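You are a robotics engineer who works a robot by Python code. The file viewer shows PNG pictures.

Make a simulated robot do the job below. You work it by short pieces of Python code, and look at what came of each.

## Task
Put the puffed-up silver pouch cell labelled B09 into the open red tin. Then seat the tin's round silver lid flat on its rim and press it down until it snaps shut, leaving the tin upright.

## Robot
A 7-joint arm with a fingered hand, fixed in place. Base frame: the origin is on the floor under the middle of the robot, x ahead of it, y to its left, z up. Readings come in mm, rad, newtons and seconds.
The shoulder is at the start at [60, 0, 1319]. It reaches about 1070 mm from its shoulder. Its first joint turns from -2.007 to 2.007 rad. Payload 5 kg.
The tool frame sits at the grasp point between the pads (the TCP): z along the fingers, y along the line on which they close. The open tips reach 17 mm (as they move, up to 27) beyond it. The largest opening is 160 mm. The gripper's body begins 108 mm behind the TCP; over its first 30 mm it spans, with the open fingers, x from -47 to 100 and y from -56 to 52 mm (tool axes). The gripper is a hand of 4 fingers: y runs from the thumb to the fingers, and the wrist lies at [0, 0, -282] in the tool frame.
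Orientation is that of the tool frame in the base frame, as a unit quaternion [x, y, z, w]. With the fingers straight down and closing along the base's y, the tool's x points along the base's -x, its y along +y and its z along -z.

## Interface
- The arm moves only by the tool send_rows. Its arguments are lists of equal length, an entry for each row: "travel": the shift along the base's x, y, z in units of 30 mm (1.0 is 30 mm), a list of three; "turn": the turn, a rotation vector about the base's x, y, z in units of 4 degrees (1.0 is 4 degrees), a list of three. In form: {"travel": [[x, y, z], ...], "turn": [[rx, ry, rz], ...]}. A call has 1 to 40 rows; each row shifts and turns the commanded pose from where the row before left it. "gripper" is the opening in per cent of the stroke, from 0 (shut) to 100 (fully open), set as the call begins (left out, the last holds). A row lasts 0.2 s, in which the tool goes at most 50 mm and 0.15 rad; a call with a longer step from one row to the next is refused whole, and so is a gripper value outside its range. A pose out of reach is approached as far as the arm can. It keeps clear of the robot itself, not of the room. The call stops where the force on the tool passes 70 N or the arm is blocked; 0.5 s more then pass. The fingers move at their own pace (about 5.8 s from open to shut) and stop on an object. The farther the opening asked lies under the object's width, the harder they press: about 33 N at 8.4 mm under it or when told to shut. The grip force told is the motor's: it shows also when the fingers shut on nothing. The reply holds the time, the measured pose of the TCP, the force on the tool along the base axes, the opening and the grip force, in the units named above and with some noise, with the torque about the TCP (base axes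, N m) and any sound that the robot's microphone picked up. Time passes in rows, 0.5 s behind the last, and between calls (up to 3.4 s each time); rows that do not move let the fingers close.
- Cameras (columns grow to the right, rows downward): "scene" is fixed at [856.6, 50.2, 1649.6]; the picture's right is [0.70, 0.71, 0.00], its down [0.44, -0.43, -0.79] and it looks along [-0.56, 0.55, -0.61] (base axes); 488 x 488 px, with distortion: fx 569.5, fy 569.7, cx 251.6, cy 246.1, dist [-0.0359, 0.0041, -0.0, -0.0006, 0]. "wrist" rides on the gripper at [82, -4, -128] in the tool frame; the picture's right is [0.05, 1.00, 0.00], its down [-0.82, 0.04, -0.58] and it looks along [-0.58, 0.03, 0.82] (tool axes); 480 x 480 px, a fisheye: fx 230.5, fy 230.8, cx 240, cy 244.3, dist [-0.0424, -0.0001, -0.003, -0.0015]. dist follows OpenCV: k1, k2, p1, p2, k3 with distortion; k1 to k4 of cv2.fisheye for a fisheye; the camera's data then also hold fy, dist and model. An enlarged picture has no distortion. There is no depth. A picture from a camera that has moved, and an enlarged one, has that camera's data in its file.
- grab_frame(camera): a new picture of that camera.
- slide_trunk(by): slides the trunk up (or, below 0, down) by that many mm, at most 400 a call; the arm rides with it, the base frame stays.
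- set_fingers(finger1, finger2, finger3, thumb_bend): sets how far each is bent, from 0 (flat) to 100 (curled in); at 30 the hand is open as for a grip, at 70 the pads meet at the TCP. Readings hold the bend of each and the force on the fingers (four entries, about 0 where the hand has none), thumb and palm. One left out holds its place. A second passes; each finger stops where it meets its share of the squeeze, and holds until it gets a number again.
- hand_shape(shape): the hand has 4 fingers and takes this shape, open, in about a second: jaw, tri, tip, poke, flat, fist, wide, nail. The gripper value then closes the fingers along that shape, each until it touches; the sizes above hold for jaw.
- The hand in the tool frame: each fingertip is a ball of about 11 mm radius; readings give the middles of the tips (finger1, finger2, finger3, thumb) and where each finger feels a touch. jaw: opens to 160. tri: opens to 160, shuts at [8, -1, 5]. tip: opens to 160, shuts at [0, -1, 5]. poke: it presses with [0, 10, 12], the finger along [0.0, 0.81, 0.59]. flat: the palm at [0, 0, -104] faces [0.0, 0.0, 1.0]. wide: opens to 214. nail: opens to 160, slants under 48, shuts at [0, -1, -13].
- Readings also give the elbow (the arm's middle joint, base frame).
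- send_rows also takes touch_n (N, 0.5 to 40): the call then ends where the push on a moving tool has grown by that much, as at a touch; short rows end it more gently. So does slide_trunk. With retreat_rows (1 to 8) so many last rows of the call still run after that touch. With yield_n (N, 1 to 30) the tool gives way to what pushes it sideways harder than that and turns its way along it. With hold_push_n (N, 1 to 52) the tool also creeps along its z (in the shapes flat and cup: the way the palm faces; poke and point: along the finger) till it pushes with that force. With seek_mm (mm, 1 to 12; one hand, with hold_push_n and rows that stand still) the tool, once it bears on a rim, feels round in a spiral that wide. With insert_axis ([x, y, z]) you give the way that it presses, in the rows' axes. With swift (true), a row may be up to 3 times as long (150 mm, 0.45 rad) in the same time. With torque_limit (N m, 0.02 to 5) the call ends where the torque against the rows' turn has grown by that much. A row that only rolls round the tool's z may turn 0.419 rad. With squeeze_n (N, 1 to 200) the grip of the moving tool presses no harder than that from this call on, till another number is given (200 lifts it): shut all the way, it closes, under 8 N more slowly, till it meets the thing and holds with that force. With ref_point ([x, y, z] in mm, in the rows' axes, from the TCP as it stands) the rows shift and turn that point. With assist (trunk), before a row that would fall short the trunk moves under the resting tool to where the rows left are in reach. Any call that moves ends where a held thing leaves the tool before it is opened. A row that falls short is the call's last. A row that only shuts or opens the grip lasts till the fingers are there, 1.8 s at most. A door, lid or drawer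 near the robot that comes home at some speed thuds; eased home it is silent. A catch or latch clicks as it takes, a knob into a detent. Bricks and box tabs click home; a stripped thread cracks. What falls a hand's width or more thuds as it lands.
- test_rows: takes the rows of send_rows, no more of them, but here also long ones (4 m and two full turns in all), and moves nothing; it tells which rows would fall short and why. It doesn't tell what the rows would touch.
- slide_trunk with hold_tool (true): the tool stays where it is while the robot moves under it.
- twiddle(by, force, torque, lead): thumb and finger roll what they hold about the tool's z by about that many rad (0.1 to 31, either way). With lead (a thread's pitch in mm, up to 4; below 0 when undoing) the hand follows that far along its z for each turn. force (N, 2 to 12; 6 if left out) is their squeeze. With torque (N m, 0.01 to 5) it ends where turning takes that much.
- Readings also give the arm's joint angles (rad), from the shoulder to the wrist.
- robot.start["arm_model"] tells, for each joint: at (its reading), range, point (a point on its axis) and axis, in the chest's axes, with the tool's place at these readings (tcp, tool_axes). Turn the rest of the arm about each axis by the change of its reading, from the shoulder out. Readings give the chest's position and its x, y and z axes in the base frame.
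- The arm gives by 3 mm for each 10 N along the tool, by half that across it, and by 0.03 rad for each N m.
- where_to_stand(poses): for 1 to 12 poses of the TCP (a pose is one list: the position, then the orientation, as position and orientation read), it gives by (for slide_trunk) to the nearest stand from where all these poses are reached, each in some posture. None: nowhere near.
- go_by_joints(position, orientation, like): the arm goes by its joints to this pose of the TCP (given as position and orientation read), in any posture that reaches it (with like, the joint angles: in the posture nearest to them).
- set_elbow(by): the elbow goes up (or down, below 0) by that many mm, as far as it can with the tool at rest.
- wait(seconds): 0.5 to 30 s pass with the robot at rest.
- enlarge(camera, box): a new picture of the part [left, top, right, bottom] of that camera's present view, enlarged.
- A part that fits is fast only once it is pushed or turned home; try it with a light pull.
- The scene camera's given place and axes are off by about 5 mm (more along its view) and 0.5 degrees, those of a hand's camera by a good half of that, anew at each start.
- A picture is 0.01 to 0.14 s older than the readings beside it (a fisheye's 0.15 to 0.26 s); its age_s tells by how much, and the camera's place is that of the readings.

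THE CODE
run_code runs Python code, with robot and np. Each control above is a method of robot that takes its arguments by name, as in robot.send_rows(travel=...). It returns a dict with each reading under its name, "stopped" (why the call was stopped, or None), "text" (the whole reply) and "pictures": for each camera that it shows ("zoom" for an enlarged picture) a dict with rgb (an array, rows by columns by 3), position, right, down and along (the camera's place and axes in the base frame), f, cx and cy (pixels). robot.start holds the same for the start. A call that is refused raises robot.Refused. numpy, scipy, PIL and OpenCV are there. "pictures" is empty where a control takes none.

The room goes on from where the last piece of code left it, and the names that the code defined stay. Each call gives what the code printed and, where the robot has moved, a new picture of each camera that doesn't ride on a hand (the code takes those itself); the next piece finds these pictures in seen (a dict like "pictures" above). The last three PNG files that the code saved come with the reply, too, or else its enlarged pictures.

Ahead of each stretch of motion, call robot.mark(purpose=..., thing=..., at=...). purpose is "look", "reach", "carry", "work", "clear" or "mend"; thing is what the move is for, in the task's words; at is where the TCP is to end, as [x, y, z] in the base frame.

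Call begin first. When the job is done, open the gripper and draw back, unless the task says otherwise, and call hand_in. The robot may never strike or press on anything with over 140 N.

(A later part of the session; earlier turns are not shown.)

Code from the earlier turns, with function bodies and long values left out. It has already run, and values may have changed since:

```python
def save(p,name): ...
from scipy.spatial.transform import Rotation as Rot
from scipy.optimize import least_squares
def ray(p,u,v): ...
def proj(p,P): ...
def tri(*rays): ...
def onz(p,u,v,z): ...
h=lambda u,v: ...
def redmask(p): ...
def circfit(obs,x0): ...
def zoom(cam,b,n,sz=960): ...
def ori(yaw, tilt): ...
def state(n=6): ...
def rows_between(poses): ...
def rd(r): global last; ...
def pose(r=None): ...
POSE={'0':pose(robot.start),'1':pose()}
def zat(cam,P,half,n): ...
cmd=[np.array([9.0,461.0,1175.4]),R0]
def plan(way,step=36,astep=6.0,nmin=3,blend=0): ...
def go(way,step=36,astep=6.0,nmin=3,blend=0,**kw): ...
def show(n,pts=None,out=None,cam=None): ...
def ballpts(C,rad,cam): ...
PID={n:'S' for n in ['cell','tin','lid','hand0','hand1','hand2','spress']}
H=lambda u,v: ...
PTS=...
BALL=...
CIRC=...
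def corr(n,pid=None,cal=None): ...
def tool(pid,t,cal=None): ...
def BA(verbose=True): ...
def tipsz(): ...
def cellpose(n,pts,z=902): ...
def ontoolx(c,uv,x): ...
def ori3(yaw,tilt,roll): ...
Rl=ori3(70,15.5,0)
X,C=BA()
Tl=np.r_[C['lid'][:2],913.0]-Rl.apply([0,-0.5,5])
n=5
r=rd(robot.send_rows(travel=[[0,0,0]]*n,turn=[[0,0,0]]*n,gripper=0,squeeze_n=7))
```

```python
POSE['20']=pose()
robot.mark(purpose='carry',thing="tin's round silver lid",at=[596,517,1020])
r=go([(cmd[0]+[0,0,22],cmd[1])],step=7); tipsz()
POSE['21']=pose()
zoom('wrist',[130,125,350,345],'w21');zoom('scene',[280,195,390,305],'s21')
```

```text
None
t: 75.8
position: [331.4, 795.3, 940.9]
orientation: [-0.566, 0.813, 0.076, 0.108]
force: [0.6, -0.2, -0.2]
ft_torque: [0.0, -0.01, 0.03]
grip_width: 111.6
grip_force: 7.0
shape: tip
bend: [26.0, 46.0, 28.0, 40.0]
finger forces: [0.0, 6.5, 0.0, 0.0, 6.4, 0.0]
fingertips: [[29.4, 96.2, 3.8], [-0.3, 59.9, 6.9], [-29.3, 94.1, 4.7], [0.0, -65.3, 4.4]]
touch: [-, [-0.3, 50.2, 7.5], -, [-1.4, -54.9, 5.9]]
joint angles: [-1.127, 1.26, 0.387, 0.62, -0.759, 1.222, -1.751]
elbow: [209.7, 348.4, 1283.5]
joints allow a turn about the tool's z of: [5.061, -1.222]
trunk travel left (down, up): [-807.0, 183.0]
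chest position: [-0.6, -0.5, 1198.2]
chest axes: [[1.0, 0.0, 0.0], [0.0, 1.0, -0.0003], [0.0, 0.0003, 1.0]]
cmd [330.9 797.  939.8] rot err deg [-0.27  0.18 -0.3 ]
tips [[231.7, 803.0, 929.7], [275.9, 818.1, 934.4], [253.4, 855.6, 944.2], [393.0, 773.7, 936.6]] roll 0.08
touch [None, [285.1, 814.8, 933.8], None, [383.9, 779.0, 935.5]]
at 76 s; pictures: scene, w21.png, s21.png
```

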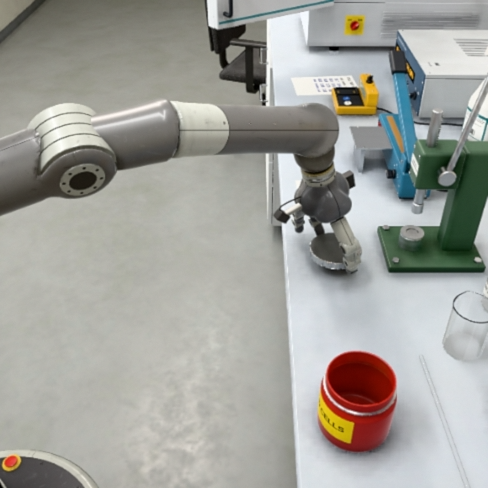

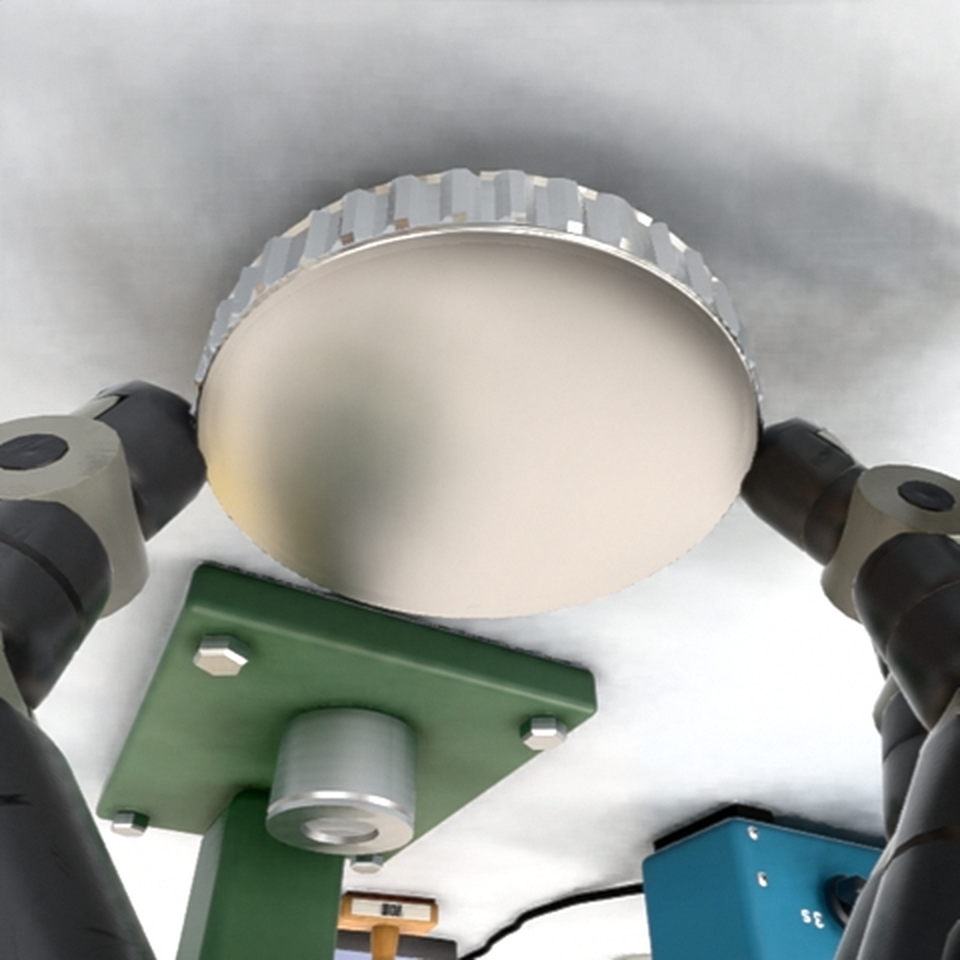

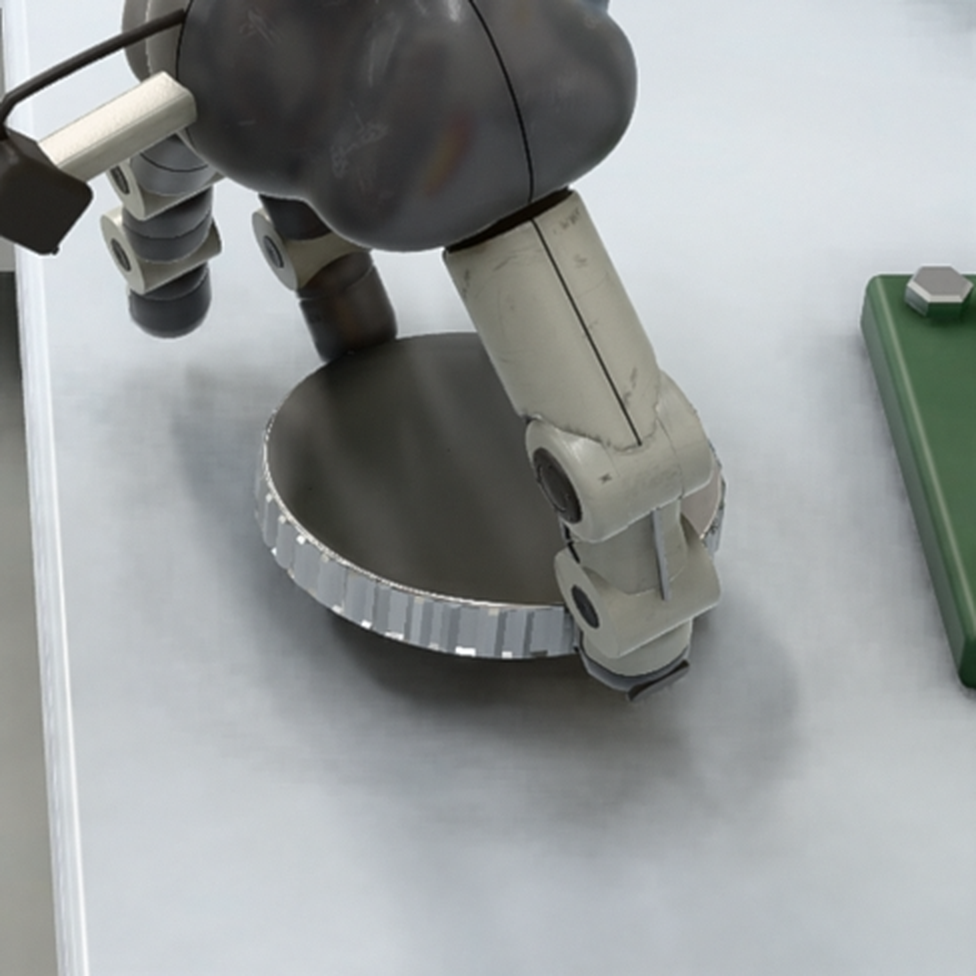

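```python
def lidfit(obs,x0,rad=52.0):
    def res(x):
        n=np.array([x[3],x[4],1.0]); n/=np.linalg.norm(n); out=[]
        for c,pts in obs:
            for uv in pts:
                o,d=ray(c,*h(*uv)); P=o+d*((x[:3]-o)@n)/(d@n); out.append(np.linalg.norm(P-x[:3])-rad)
        return np.array(out)
    s=least_squares(res,np.r_[x0,0,0]); print('lid',s.x[:3].round(1),'lean deg',np.degrees(s.x[3:]).round(2),'rms',np.sqrt((s.fun**2).mean()).round(2)); return s.x
x=lidfit([(corr('w21','x'),[(198,410),(222,340),(300,266),(400,232),(480,224),(580,236),(680,285),(740,355),(759,425),(720,520),(650,574),(570,606),(480,617),(390,606),(300,570),(230,510)]),
          (corr('s21','S'),[(265,450),(280,398),(320,363),(440,332),(280,505),(340,562),(420,592),(500,604),(560,604),(722,485)])],[334,796,937])
p,R=pose(); Lt=R.inv().apply(x[:3]-p); print(Lt)
Rp=ori3(40,15.3,0); Tp=np.r_[C['rim'][:2],1034.5]-Rp.apply(Lt)
r=go([([395,725,1045],ori3(60,15.4,0)),(Tp+[-12,12,20],Rp),(Tp,Rp)],step=20,blend=35); tipsz()
POSE['22']=pose()
zoom('wrist',[130,125,350,345],'w22');zoom('scene',[305,330,415,440],'s22')
```

```text
lid [334.3 795.9 939.8] lean deg [-0.65  1.7 ] rms 0.44
[-1.17990593 -2.53310454  1.50301602]
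None
t: 82.0
position: [595.4, 518.0, 1036.1]
orientation: [-0.338, 0.932, 0.046, 0.125]
force: [0.5, -0.8, 0.7]
ft_torque: [-0.02, -0.02, 0.01]
grip_width: 111.6
grip_force: 6.8
shape: tip
bend: [26.0, 46.0, 28.0, 40.0]
finger forces: [0.0, 6.5, 0.0, 0.1, 6.4, 0.0]
fingertips: [[29.4, 96.2, 3.8], [-0.3, 59.9, 6.9], [-29.3, 94.1, 4.7], [0.0, -65.3, 4.4]]
touch: [-, [-0.1, 50.0, 7.7], -, [-1.9, -54.1, 6.3]]
joint angles: [-0.572, 0.808, 0.351, 1.243, -0.634, 1.028, -1.56]
elbow: [308.8, 178.2, 1439.2]
joints allow a turn about the tool's z of: [5.585, -1.571]
trunk travel left (down, up): [-807.0, 183.0]
chest position: [-0.5, -0.7, 1198.5]
chest axes: [[1.0, 0.0, -0.0002], [0.0, 1.0, -0.0002], [0.0002, 0.0002, 1.0]]
cmd [ 593.6  518.7 1035.6] rot err deg [ 0.06  0.04 -0.12]
tips [[512.7, 574.3, 1024.8], [558.6, 565.3, 1029.6], [557.7, 609.1, 1039.4], [638.2, 468.6, 1031.8]] roll 0.07
touch [None, [565.0, 557.7, 1028.8], None, [632.8, 478.7, 1030.5]]
at 82 s; pictures: scene, w22.png, s22.png
```

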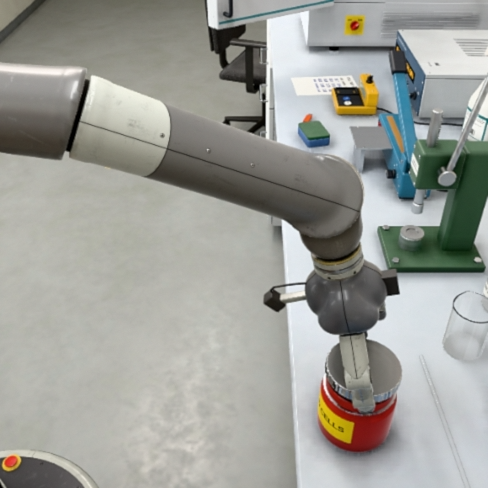

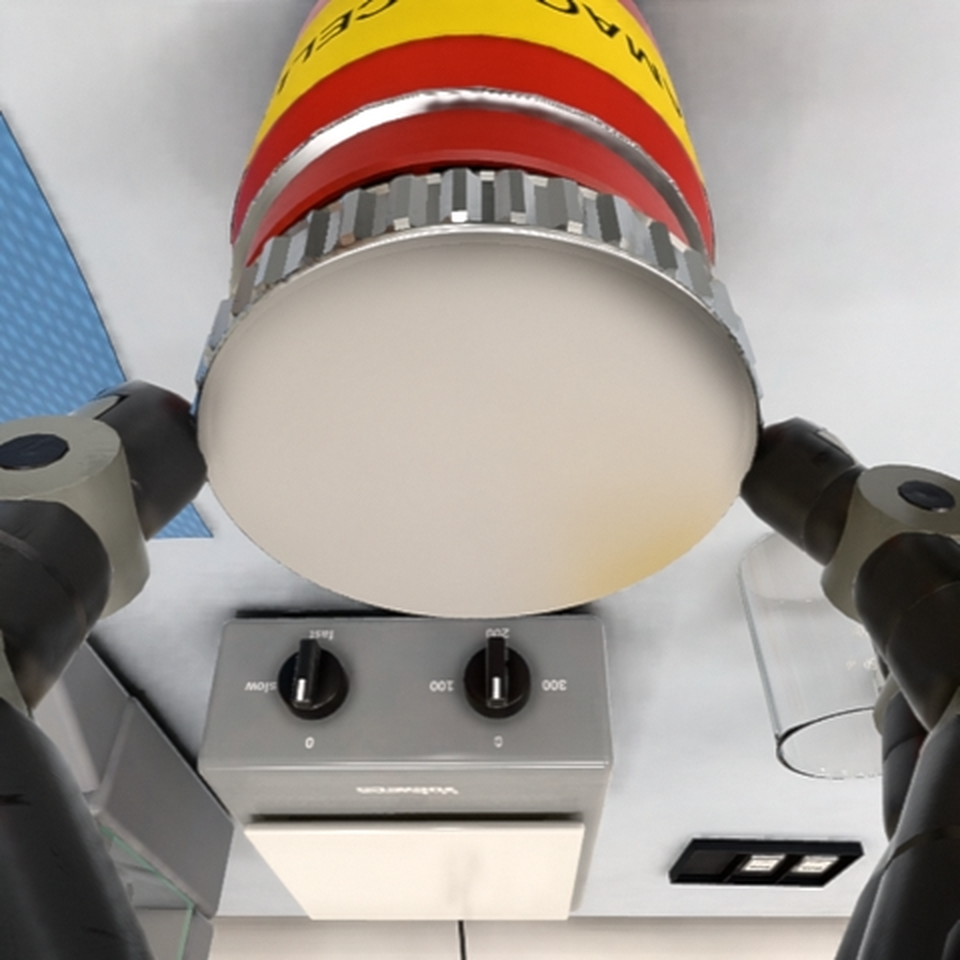

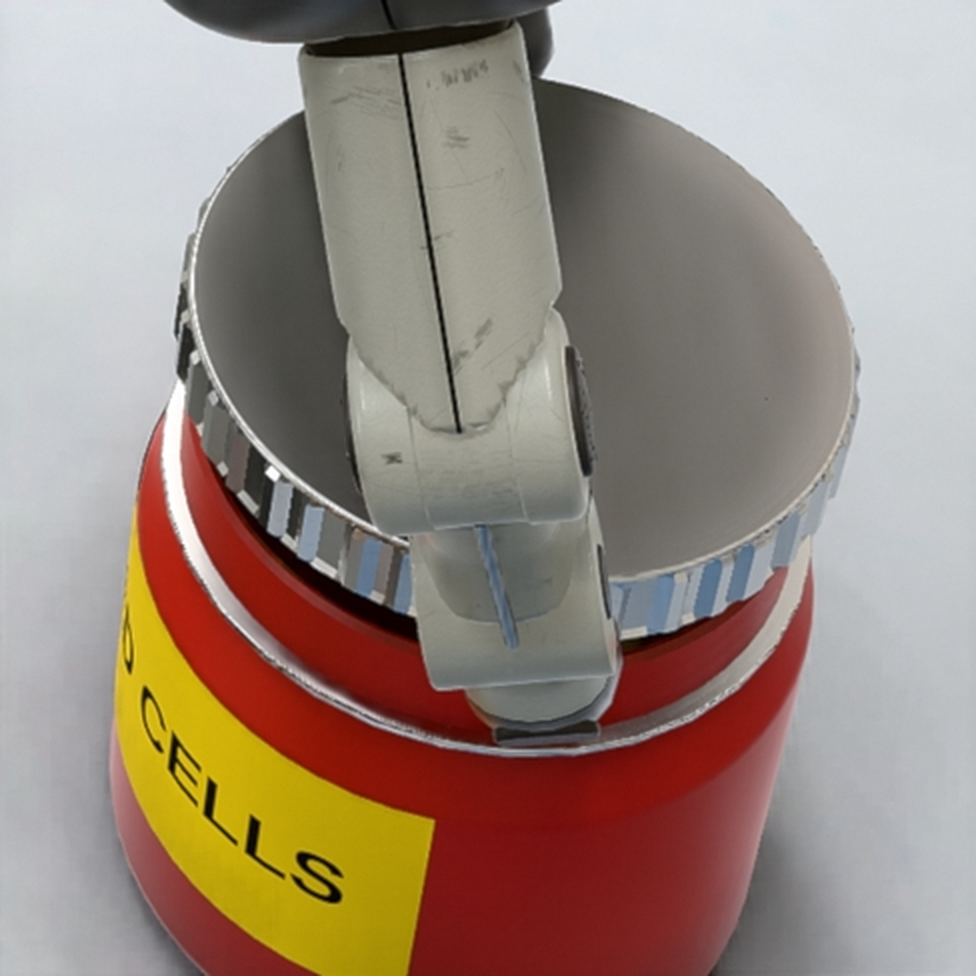

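```python
cw,cs=corr('w22','x'),corr('s22','S')
wl=[(198,410),(222,340),(300,266),(400,232),(480,224),(580,236),(680,285),(740,355),(759,425),(720,520),(650,574),(570,606),(480,617),(390,606),(300,570),(230,510)]
sl=[(190,280),(205,205),(250,146),(295,116),(560,81),(640,105),(720,152),(800,229),(845,310),(857,380),(835,468),(780,530),(700,566),(630,580),(370,530),(300,484),(240,420),(205,355)]
x=lidfit([(cw,wl),(cs,sl)],[596,517,1034]); lidfit([(cw,wl)],[596,517,1034]); lidfit([(cs,sl)],[596,517,1034])
print('on table, wrist only'); lidfit([(corr('w20','x'),[(199,410),(222,338),(300,262),(400,227),(480,220),(580,233),(680,283),(740,355),(758,425),(720,520),(650,574),(570,606),(480,617),(390,606),(300,569),(230,508)])],[334,796,915])
def circle(c,rad,n=(0,0),k=60):
    t=np.linspace(0,2*np.pi,k,endpoint=False); P=np.stack([np.cos(t),np.sin(t),0*t],1)*rad; P[:,2]=-P[:,0]*n[0]-P[:,1]*n[1]; return list(P+c)
pts=circle(x[:3],52,x[3:])+circle(C['rim'][:3],49.1)
show('w22',pts,'o1',cw); show('s22',pts,'o2',cs)
# ring under the neck
c=corr('s18tin')
for uv in [(560,590),(400,558),(700,545),(300,490)]:
    f=lambda z:np.linalg.norm(onz(c,*h(*uv),z[0])[:2]-C['rim'][:2])-49.1
    print('neck foot z',least_squares(f,[995]).x.round(1))
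```

```text
lid [ 596.8  519.7 1034.6] lean deg [0.34 1.66] rms 0.42
lid [ 597.5  520.1 1033.9] lean deg [0.32 0.75] rms 0.19
lid [ 596.2  520.7 1033.2] lean deg [0.68 2.08] rms 0.31
on table, wrist only
lid [332.5 797.9 915.6] lean deg [0.15 0.1 ] rms 0.18
neck foot z [996.1]
neck foot z [996.9]
neck foot z [996.6]
neck foot z [997.7]
at 82 s; pictures: o1.png, o2.png
```

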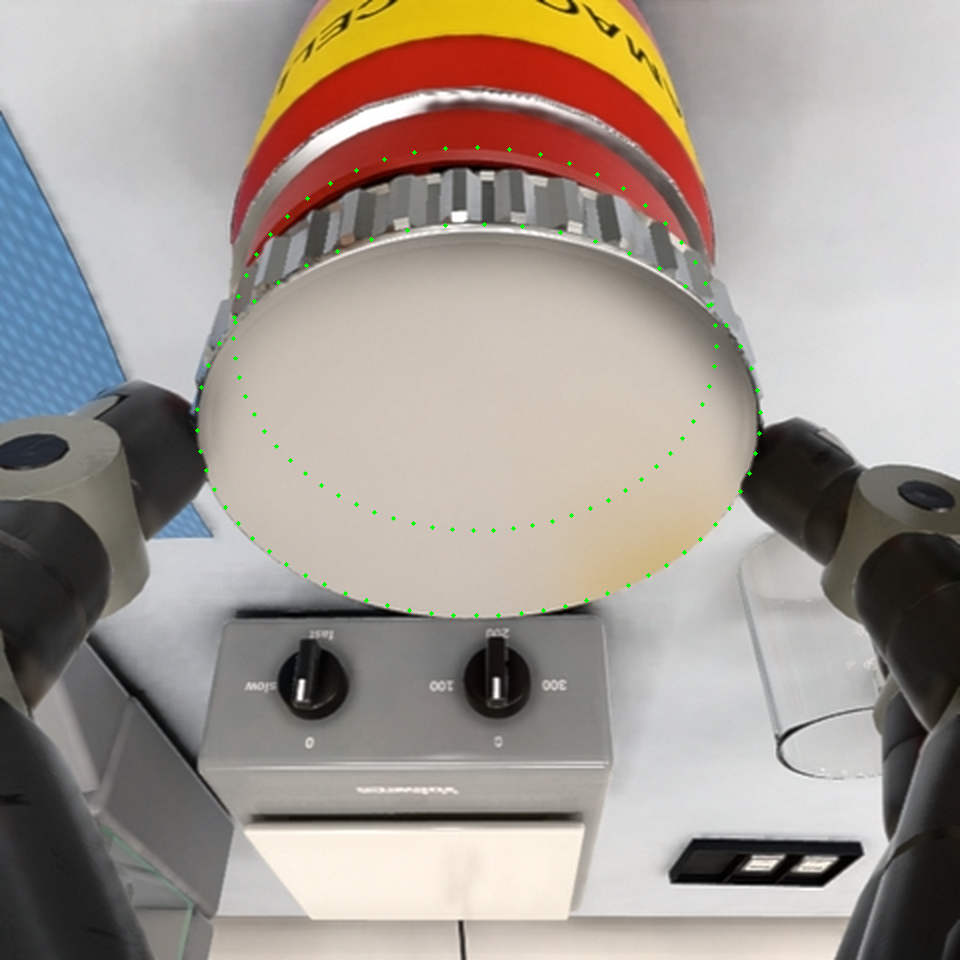

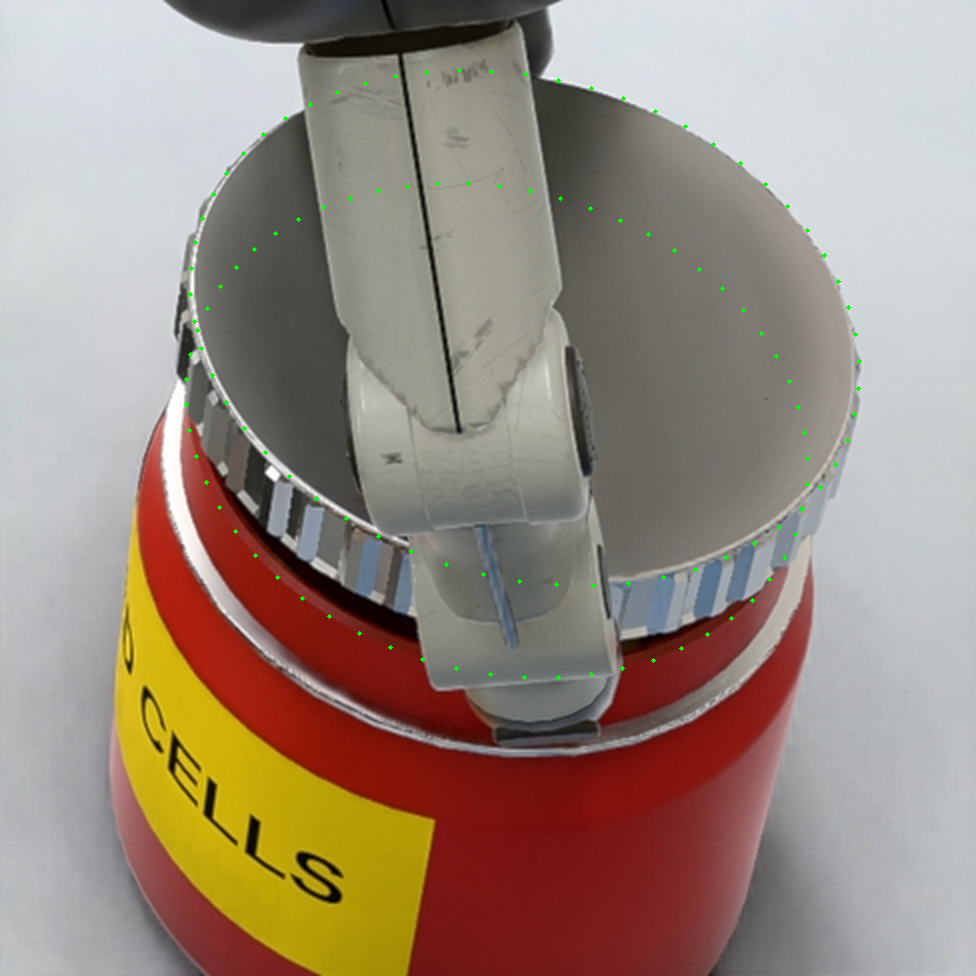

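```python
Rp2=Rot.from_rotvec(np.radians([0.8,-0.25,0]))*cmd[1]
r=go([(cmd[0]+[-0.5,-1.9,-6],Rp2)],step=3); tipsz()
zoom('wrist',[130,125,350,345],'w23');zoom('scene',[305,330,415,440],'s23')
cw,cs=corr('w23','x'),corr('s23','S')
x=lidfit([(cw,wl)],[596,517,1028])
pts=circle(np.r_[C['rim'][:2],x[2]],52)+circle(C['rim'][:3],49.1)
show('w23',pts,'o1',cw); show('s23',pts,'o2',cs)
```

```text
None
t: 83.0
position: [594.1, 516.6, 1031.0]
orientation: [-0.337, 0.931, 0.052, 0.131]
force: [0.6, 0.0, 0.0]
ft_torque: [-0.03, 0.03, 0.02]
grip_width: 111.6
grip_force: 6.8
shape: tip
bend: [26.0, 46.0, 28.0, 40.0]
finger forces: [0.1, 6.5, 0.0, 0.1, 6.4, 0.1]
fingertips: [[29.4, 96.2, 3.8], [-0.3, 59.9, 6.9], [-29.3, 94.1, 4.7], [0.0, -65.3, 4.4]]
touch: [-, [0.7, 51.0, 8.3], -, [-2.1, -54.9, 6.0]]
joint angles: [-0.559, 0.798, 0.356, 1.283, -0.62, 0.974, -1.539]
elbow: [310.0, 173.6, 1443.4]
joints allow a turn about the tool's z of: [5.585, -1.571]
trunk travel left (down, up): [-807.0, 183.0]
chest position: [-0.5, -0.6, 1198.5]
chest axes: [[1.0, 0.0, -0.0001], [0.0, 1.0, -0.0002], [0.0001, 0.0002, 1.0]]
cmd [ 593.1  516.8 1029.6] rot err deg [ 0.15 -0.12 -0.14]
tips [[511.5, 573.1, 1020.0], [557.4, 564.0, 1025.0], [556.4, 607.7, 1035.5], [636.9, 467.3, 1026.2]] roll 0.49
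touch [None, [562.6, 556.8, 1023.3], None, [632.1, 476.9, 1025.4]]
lid [ 597.   515.6 1027.8] lean deg [-0.07 -0.33] rms 0.19
at 83 s; pictures: scene, s23.png, o1.png, o2.png
```

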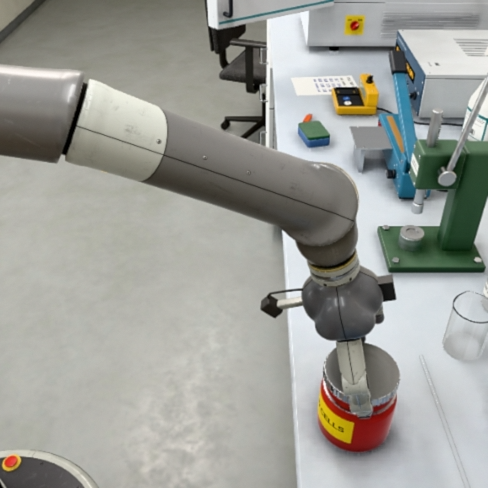

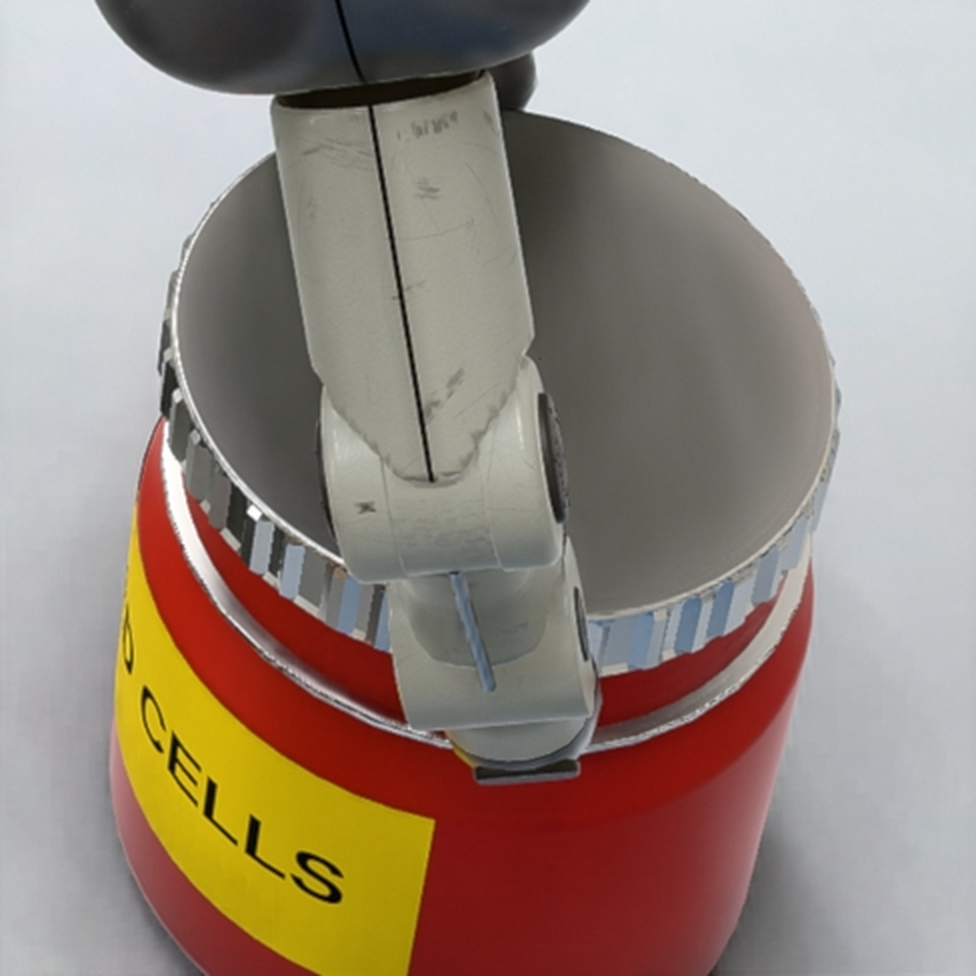

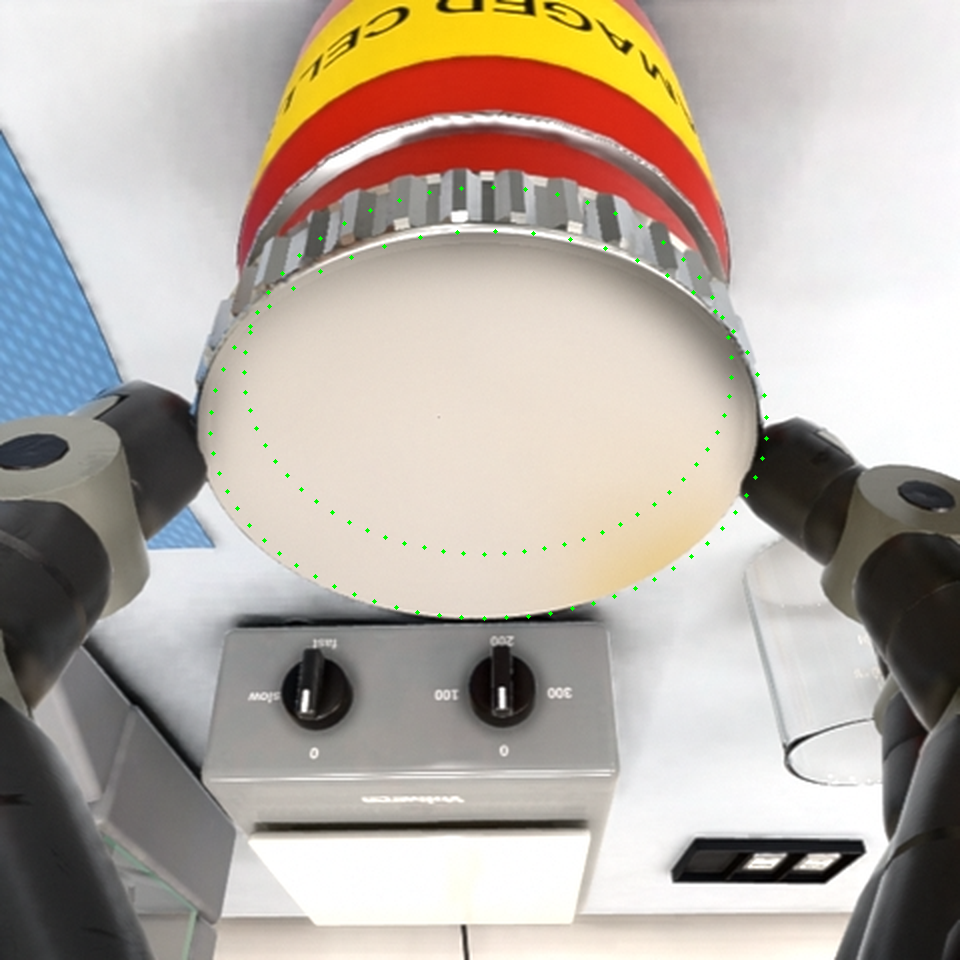

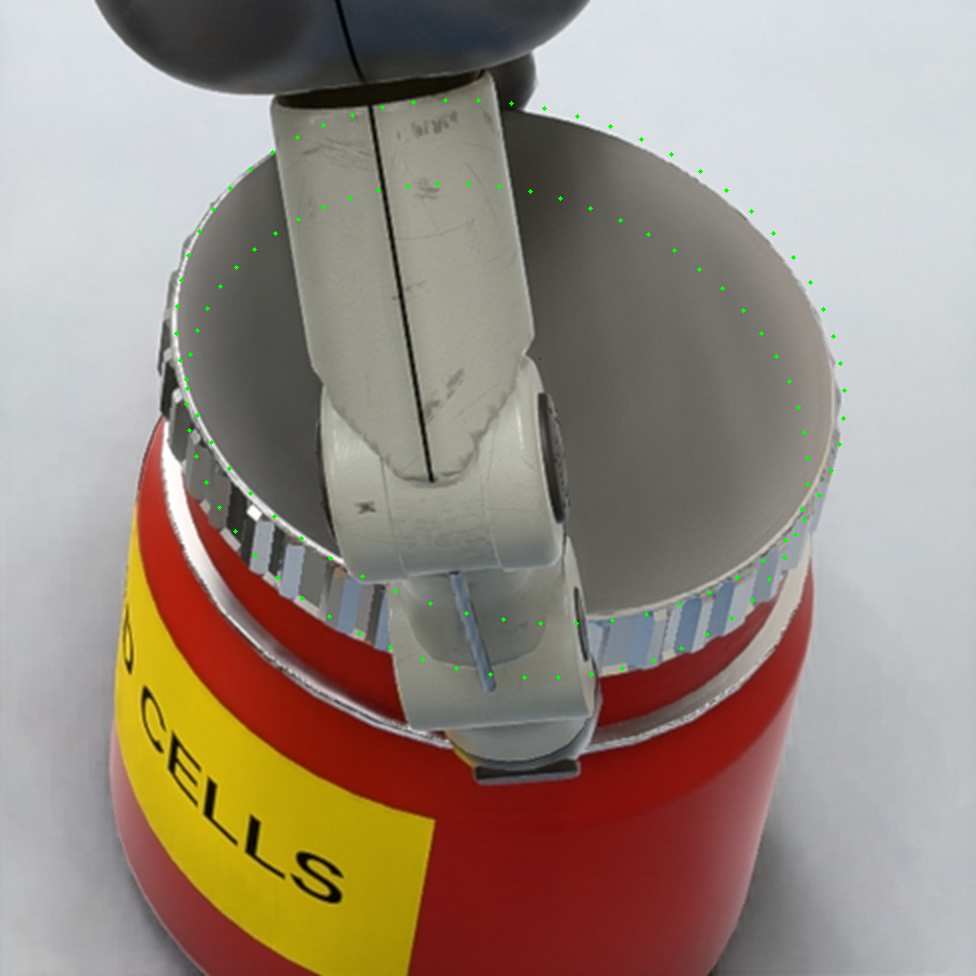

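```python
sl=[(172,320),(190,238),(235,181),(272,153),(520,112),(600,131),(700,181),(780,257),(825,335),(837,410),(818,493),(760,563),(680,602),(610,616),(330,556),(270,514),(220,455),(187,390)]
x=lidfit([(cw,wl),(cs,sl)],[596,517,1028]); lidfit([(cs,sl)],[596,517,1028])
e=np.r_[C['rim'][:2]-x[:2],0]*0.7; print(e)
T=[(e+[0,0,-0.5])/30]+[np.array([0,0,-1.5])/30]*11
r=rd(robot.send_rows(travel=[t.tolist() for t in T],turn=[[0,0,0]]*len(T),touch_n=3)); print(r['text']); tipsz()
zoom('wrist',[130,125,350,345],'w24');zoom('scene',[305,330,415,440],'s24')
```

```text
lid [ 596.4  516.1 1028.4] lean deg [-0.36  0.98] rms 0.53
lid [ 595.7  517.7 1026.8] lean deg [0.06 1.54] rms 0.21
[0.02991216 1.13523253 0.        ]
t: 86.1
position: [594.8, 518.9, 1015.2]
orientation: [-0.337, 0.931, 0.052, 0.13]
force: [0.3, 0.6, 1.4]
ft_torque: [0.04, 0.0, 0.01]
grip_width: 111.4
grip_force: 7.5
shape: tip
bend: [26.0, 46.0, 28.0, 40.0]
finger forces: [0.0, 6.9, 0.0, 0.1, 6.7, 0.0]
fingertips: [[29.4, 96.2, 3.8], [-0.3, 59.9, 6.9], [-29.3, 94.1, 4.7], [0.0, -65.3, 4.4]]
touch: [-, [0.0, 51.5, 6.7], -, [-1.7, -53.7, 5.4]]
joint angles: [-0.56, 0.817, 0.354, 1.288, -0.62, 0.946, -1.524]
elbow: [312.2, 174.9, 1434.2]
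joints allow a turn about the tool's z of: [5.585, -1.571]
trunk travel left (down, up): [-808.0, 182.0]
chest position: [-0.7, -0.7, 1198.5]
chest axes: [[1.0, 0.0, 0.0], [0.0, 1.0, -0.0001], [0.0, 0.0001, 1.0]]
stopped in row 12: the force on the tool changed by as much as was asked; the commanded pose now lies on the row's line, as far along as the tool got
tips [[512.2, 575.4, 1004.3], [558.1, 566.3, 1009.2], [557.1, 610.0, 1019.7], [637.6, 469.6, 1010.4]] roll 0.53
touch [None, [563.2, 559.7, 1009.2], None, [631.6, 479.7, 1010.0]]
at 86 s; pictures: scene, w24.png, s24.png
```

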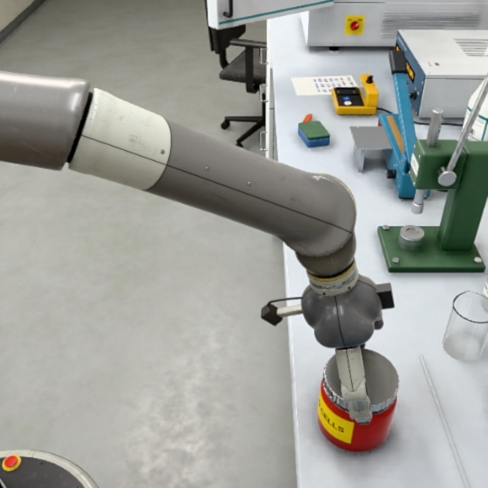

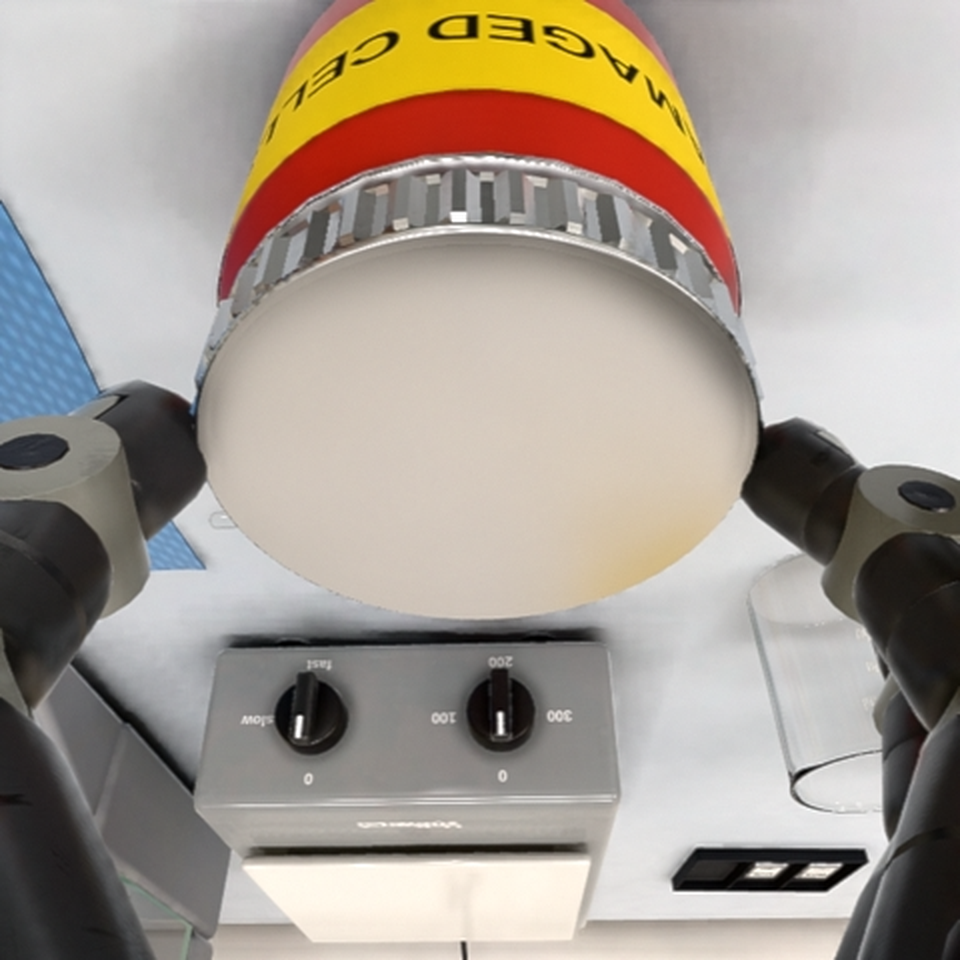

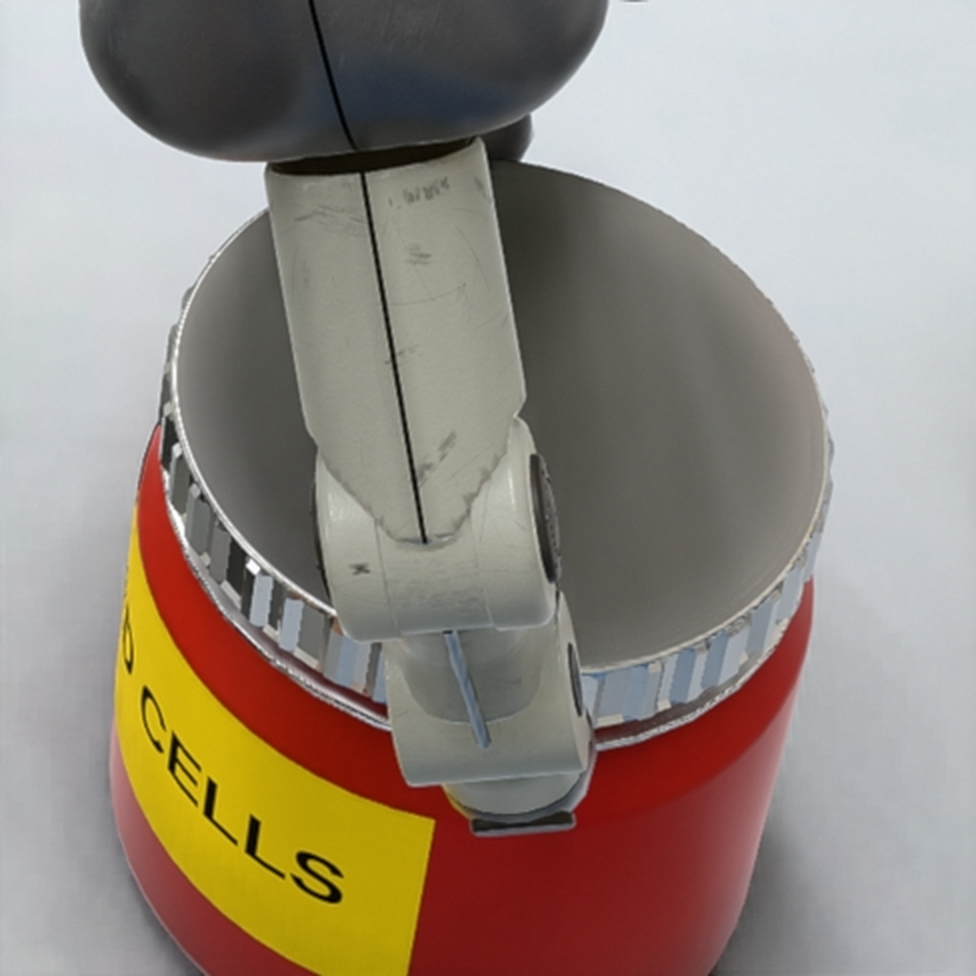

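```python
Rq=ori3(40,0,0); Tq=np.r_[C['rim'][:2],1036.0]-Rq.apply([0,4,0])
robot.mark(purpose='reach',thing="tin's round silver lid",at=Tq.round().tolist())
r=rd(robot.hand_shape(shape='jaw')); print(r['grip_width'],r['finger forces'])
cmd[0],cmd[1]=pose()
ps=plan([(Tq+[0,0,8],Rq)],step=5,astep=3); c0=list(cmd); cmd[0],cmd[1]=ps[-1]
ps2=plan([(Tq,Rq)],nmin=24-len(ps)); T,U=rows_between(ps+ps2[1:]); print(len(ps),len(T),robot.test_rows(travel=T,turn=U)['text'])
r=rd(robot.send_rows(travel=T,turn=U,gripper=17,squeeze_n=200)); print(r['text']); tipsz(); cmd[0],cmd[1]=Tq,Rq
zoom('wrist',[130,125,350,345],'w25');zoom('scene',[305,330,415,440],'s25')
```

```text
159.5 [0.1, 0.0, 0.0, 0.0, 0.0, 0.1]
9 23 every row is in reach
fingertips at the last pose, as now bent (base frame): [[519.0, 566.0, 1029.0], [543.0, 584.0, 1028.0], [566.0, 604.0, 1028.0], [659.0, 446.0, 1030.0]]
t: 91.8
position: [600.0, 515.6, 1034.5]
orientation: [-0.342, 0.94, 0.001, -0.003]
force: [0.1, -0.1, 0.4]
ft_torque: [0.02, -0.03, -0.01]
grip_width: 29.2
grip_force: 0.1
shape: jaw
bend: [64.0, 63.0, 63.0, 63.0]
finger forces: [0.1, 0.0, 0.0, 0.0, 0.0, 0.0]
fingertips: [[30.2, 23.9, 6.6], [-0.3, 23.9, 5.3], [-30.1, 23.7, 5.3], [0.4, -26.0, 2.7]]
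joint angles: [-0.658, 1.059, 0.288, 0.73, -0.749, 1.653, -1.915]
elbow: [337.0, 227.3, 1353.6]
joints allow a turn about the tool's z of: [5.236, -1.047]
trunk travel left (down, up): [-808.0, 182.0]
chest position: [-0.6, -0.6, 1198.5]
chest axes: [[1.0, 0.0, -0.0001], [0.0, 1.0, -0.0002], [0.0001, 0.0002, 1.0]]
tips [[561.5, 514.5, 1028.1], [584.8, 534.1, 1029.3], [607.8, 553.1, 1029.1], [616.4, 495.4, 1031.7]] roll 0.23
at 92 s; pictures: scene, w25.png, s25.png
```

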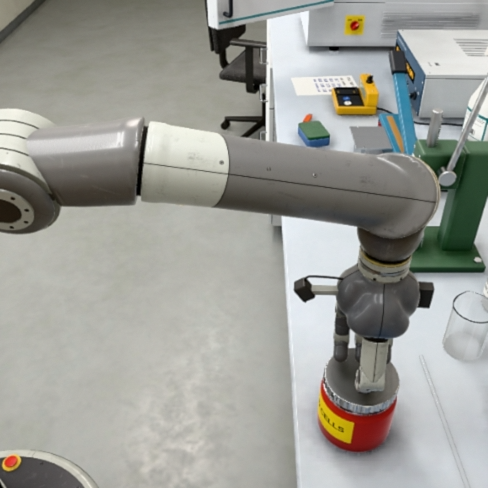

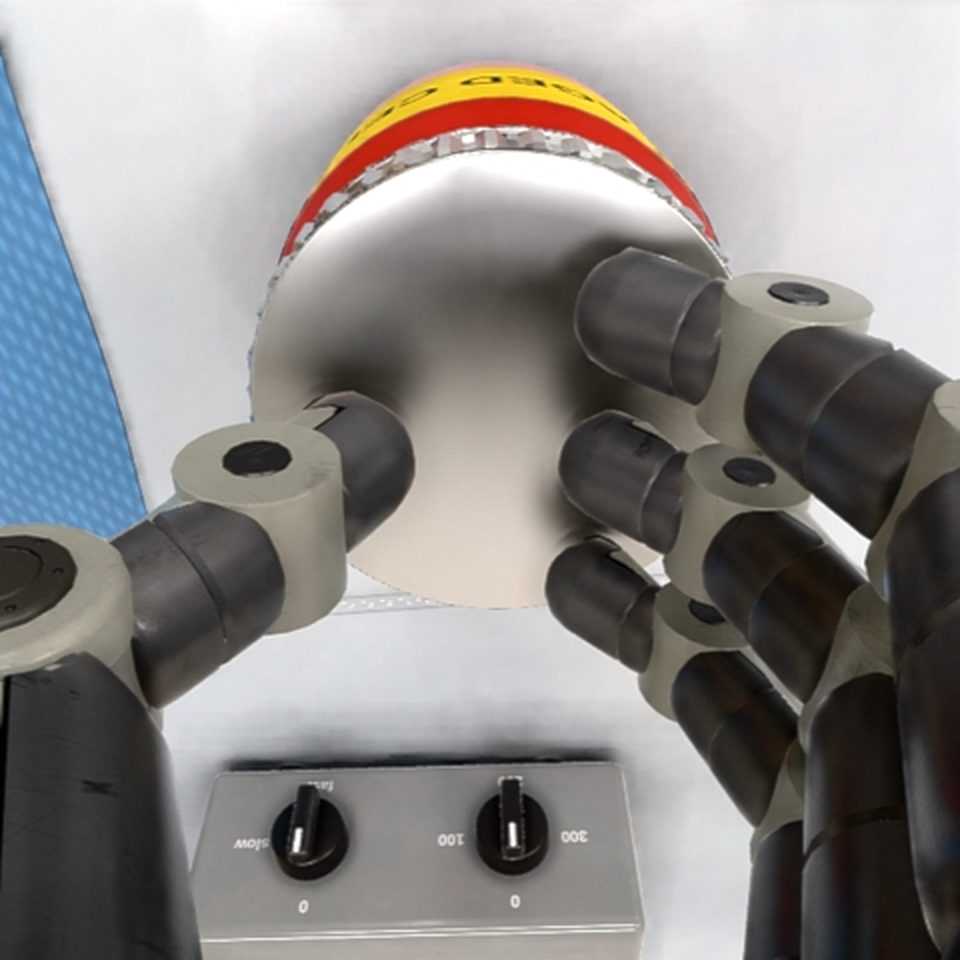

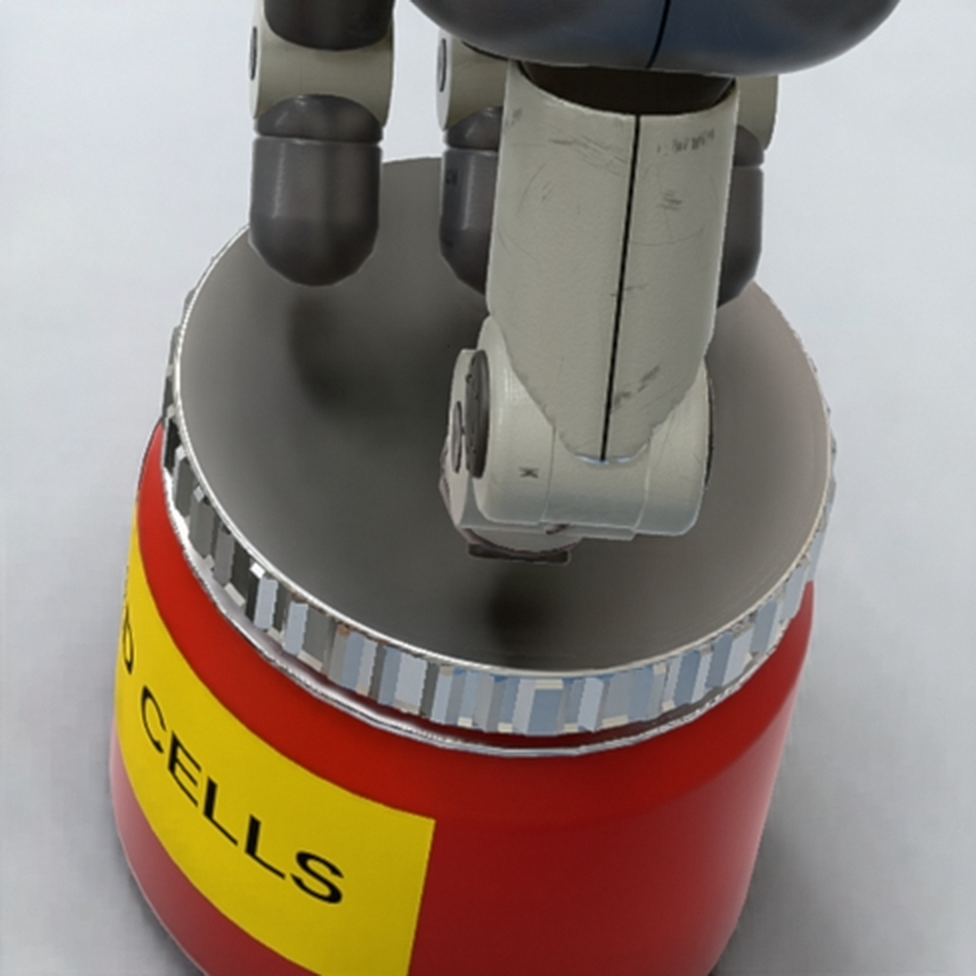

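```python
robot.mark(purpose='work',thing="tin's round silver lid",at=[599,515,1027])
n=12
r=rd(robot.send_rows(travel=[[0,0,0]]*n,turn=[[0,0,0]]*n,hold_push_n=30)); print(r['text']); tipsz()
zoom('scene',[305,330,415,440],'s26')
```

```text
t: 94.5
position: [599.7, 514.3, 1030.0]
orientation: [-0.342, 0.94, 0.001, 0.003]
force: [1.1, -1.5, 30.6]
mean force: [0.53, -1.17, 24.08]
ft_torque: [-0.13, 0.02, -0.03]
grip_width: 27.3
grip_force: 0.5
shape: jaw
bend: [66.0, 66.0, 66.0, 64.0]
finger forces: [5.0, 7.4, 3.9, 0.0, 13.9, 0.0]
fingertips: [[30.7, 19.9, 5.3], [0.4, 21.2, 5.1], [-30.1, 20.4, 4.7], [-0.7, -22.4, 2.8]]
touch: [[33.5, 16.6, 16.9], [1.9, 18.5, 16.5], [-28.0, 17.3, 16.8], [2.6, -23.5, 17.0]]
joint angles: [-0.656, 1.065, 0.288, 0.74, -0.744, 1.625, -1.901]
elbow: [337.6, 226.6, 1356.4]
joints allow a turn about the tool's z of: [5.236, -1.222]
trunk travel left (down, up): [-808.0, 182.0]
chest position: [-2.6, -1.7, 1198.8]
chest axes: [[1.0, 0.0, 0.0016], [0.0, 1.0, 0.0015], [-0.0016, -0.0015, 1.0]]
tips [[563.4, 509.8, 1024.5], [585.8, 530.3, 1024.9], [609.7, 549.3, 1025.5], [614.6, 497.6, 1027.2]] roll -0.01
touch [[563.4, 505.6, 1012.9], [586.4, 527.3, 1013.5], [610.1, 545.6, 1013.4], [612.9, 494.7, 1013.0]]
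at 95 s; pictures: scene, s26.png
```

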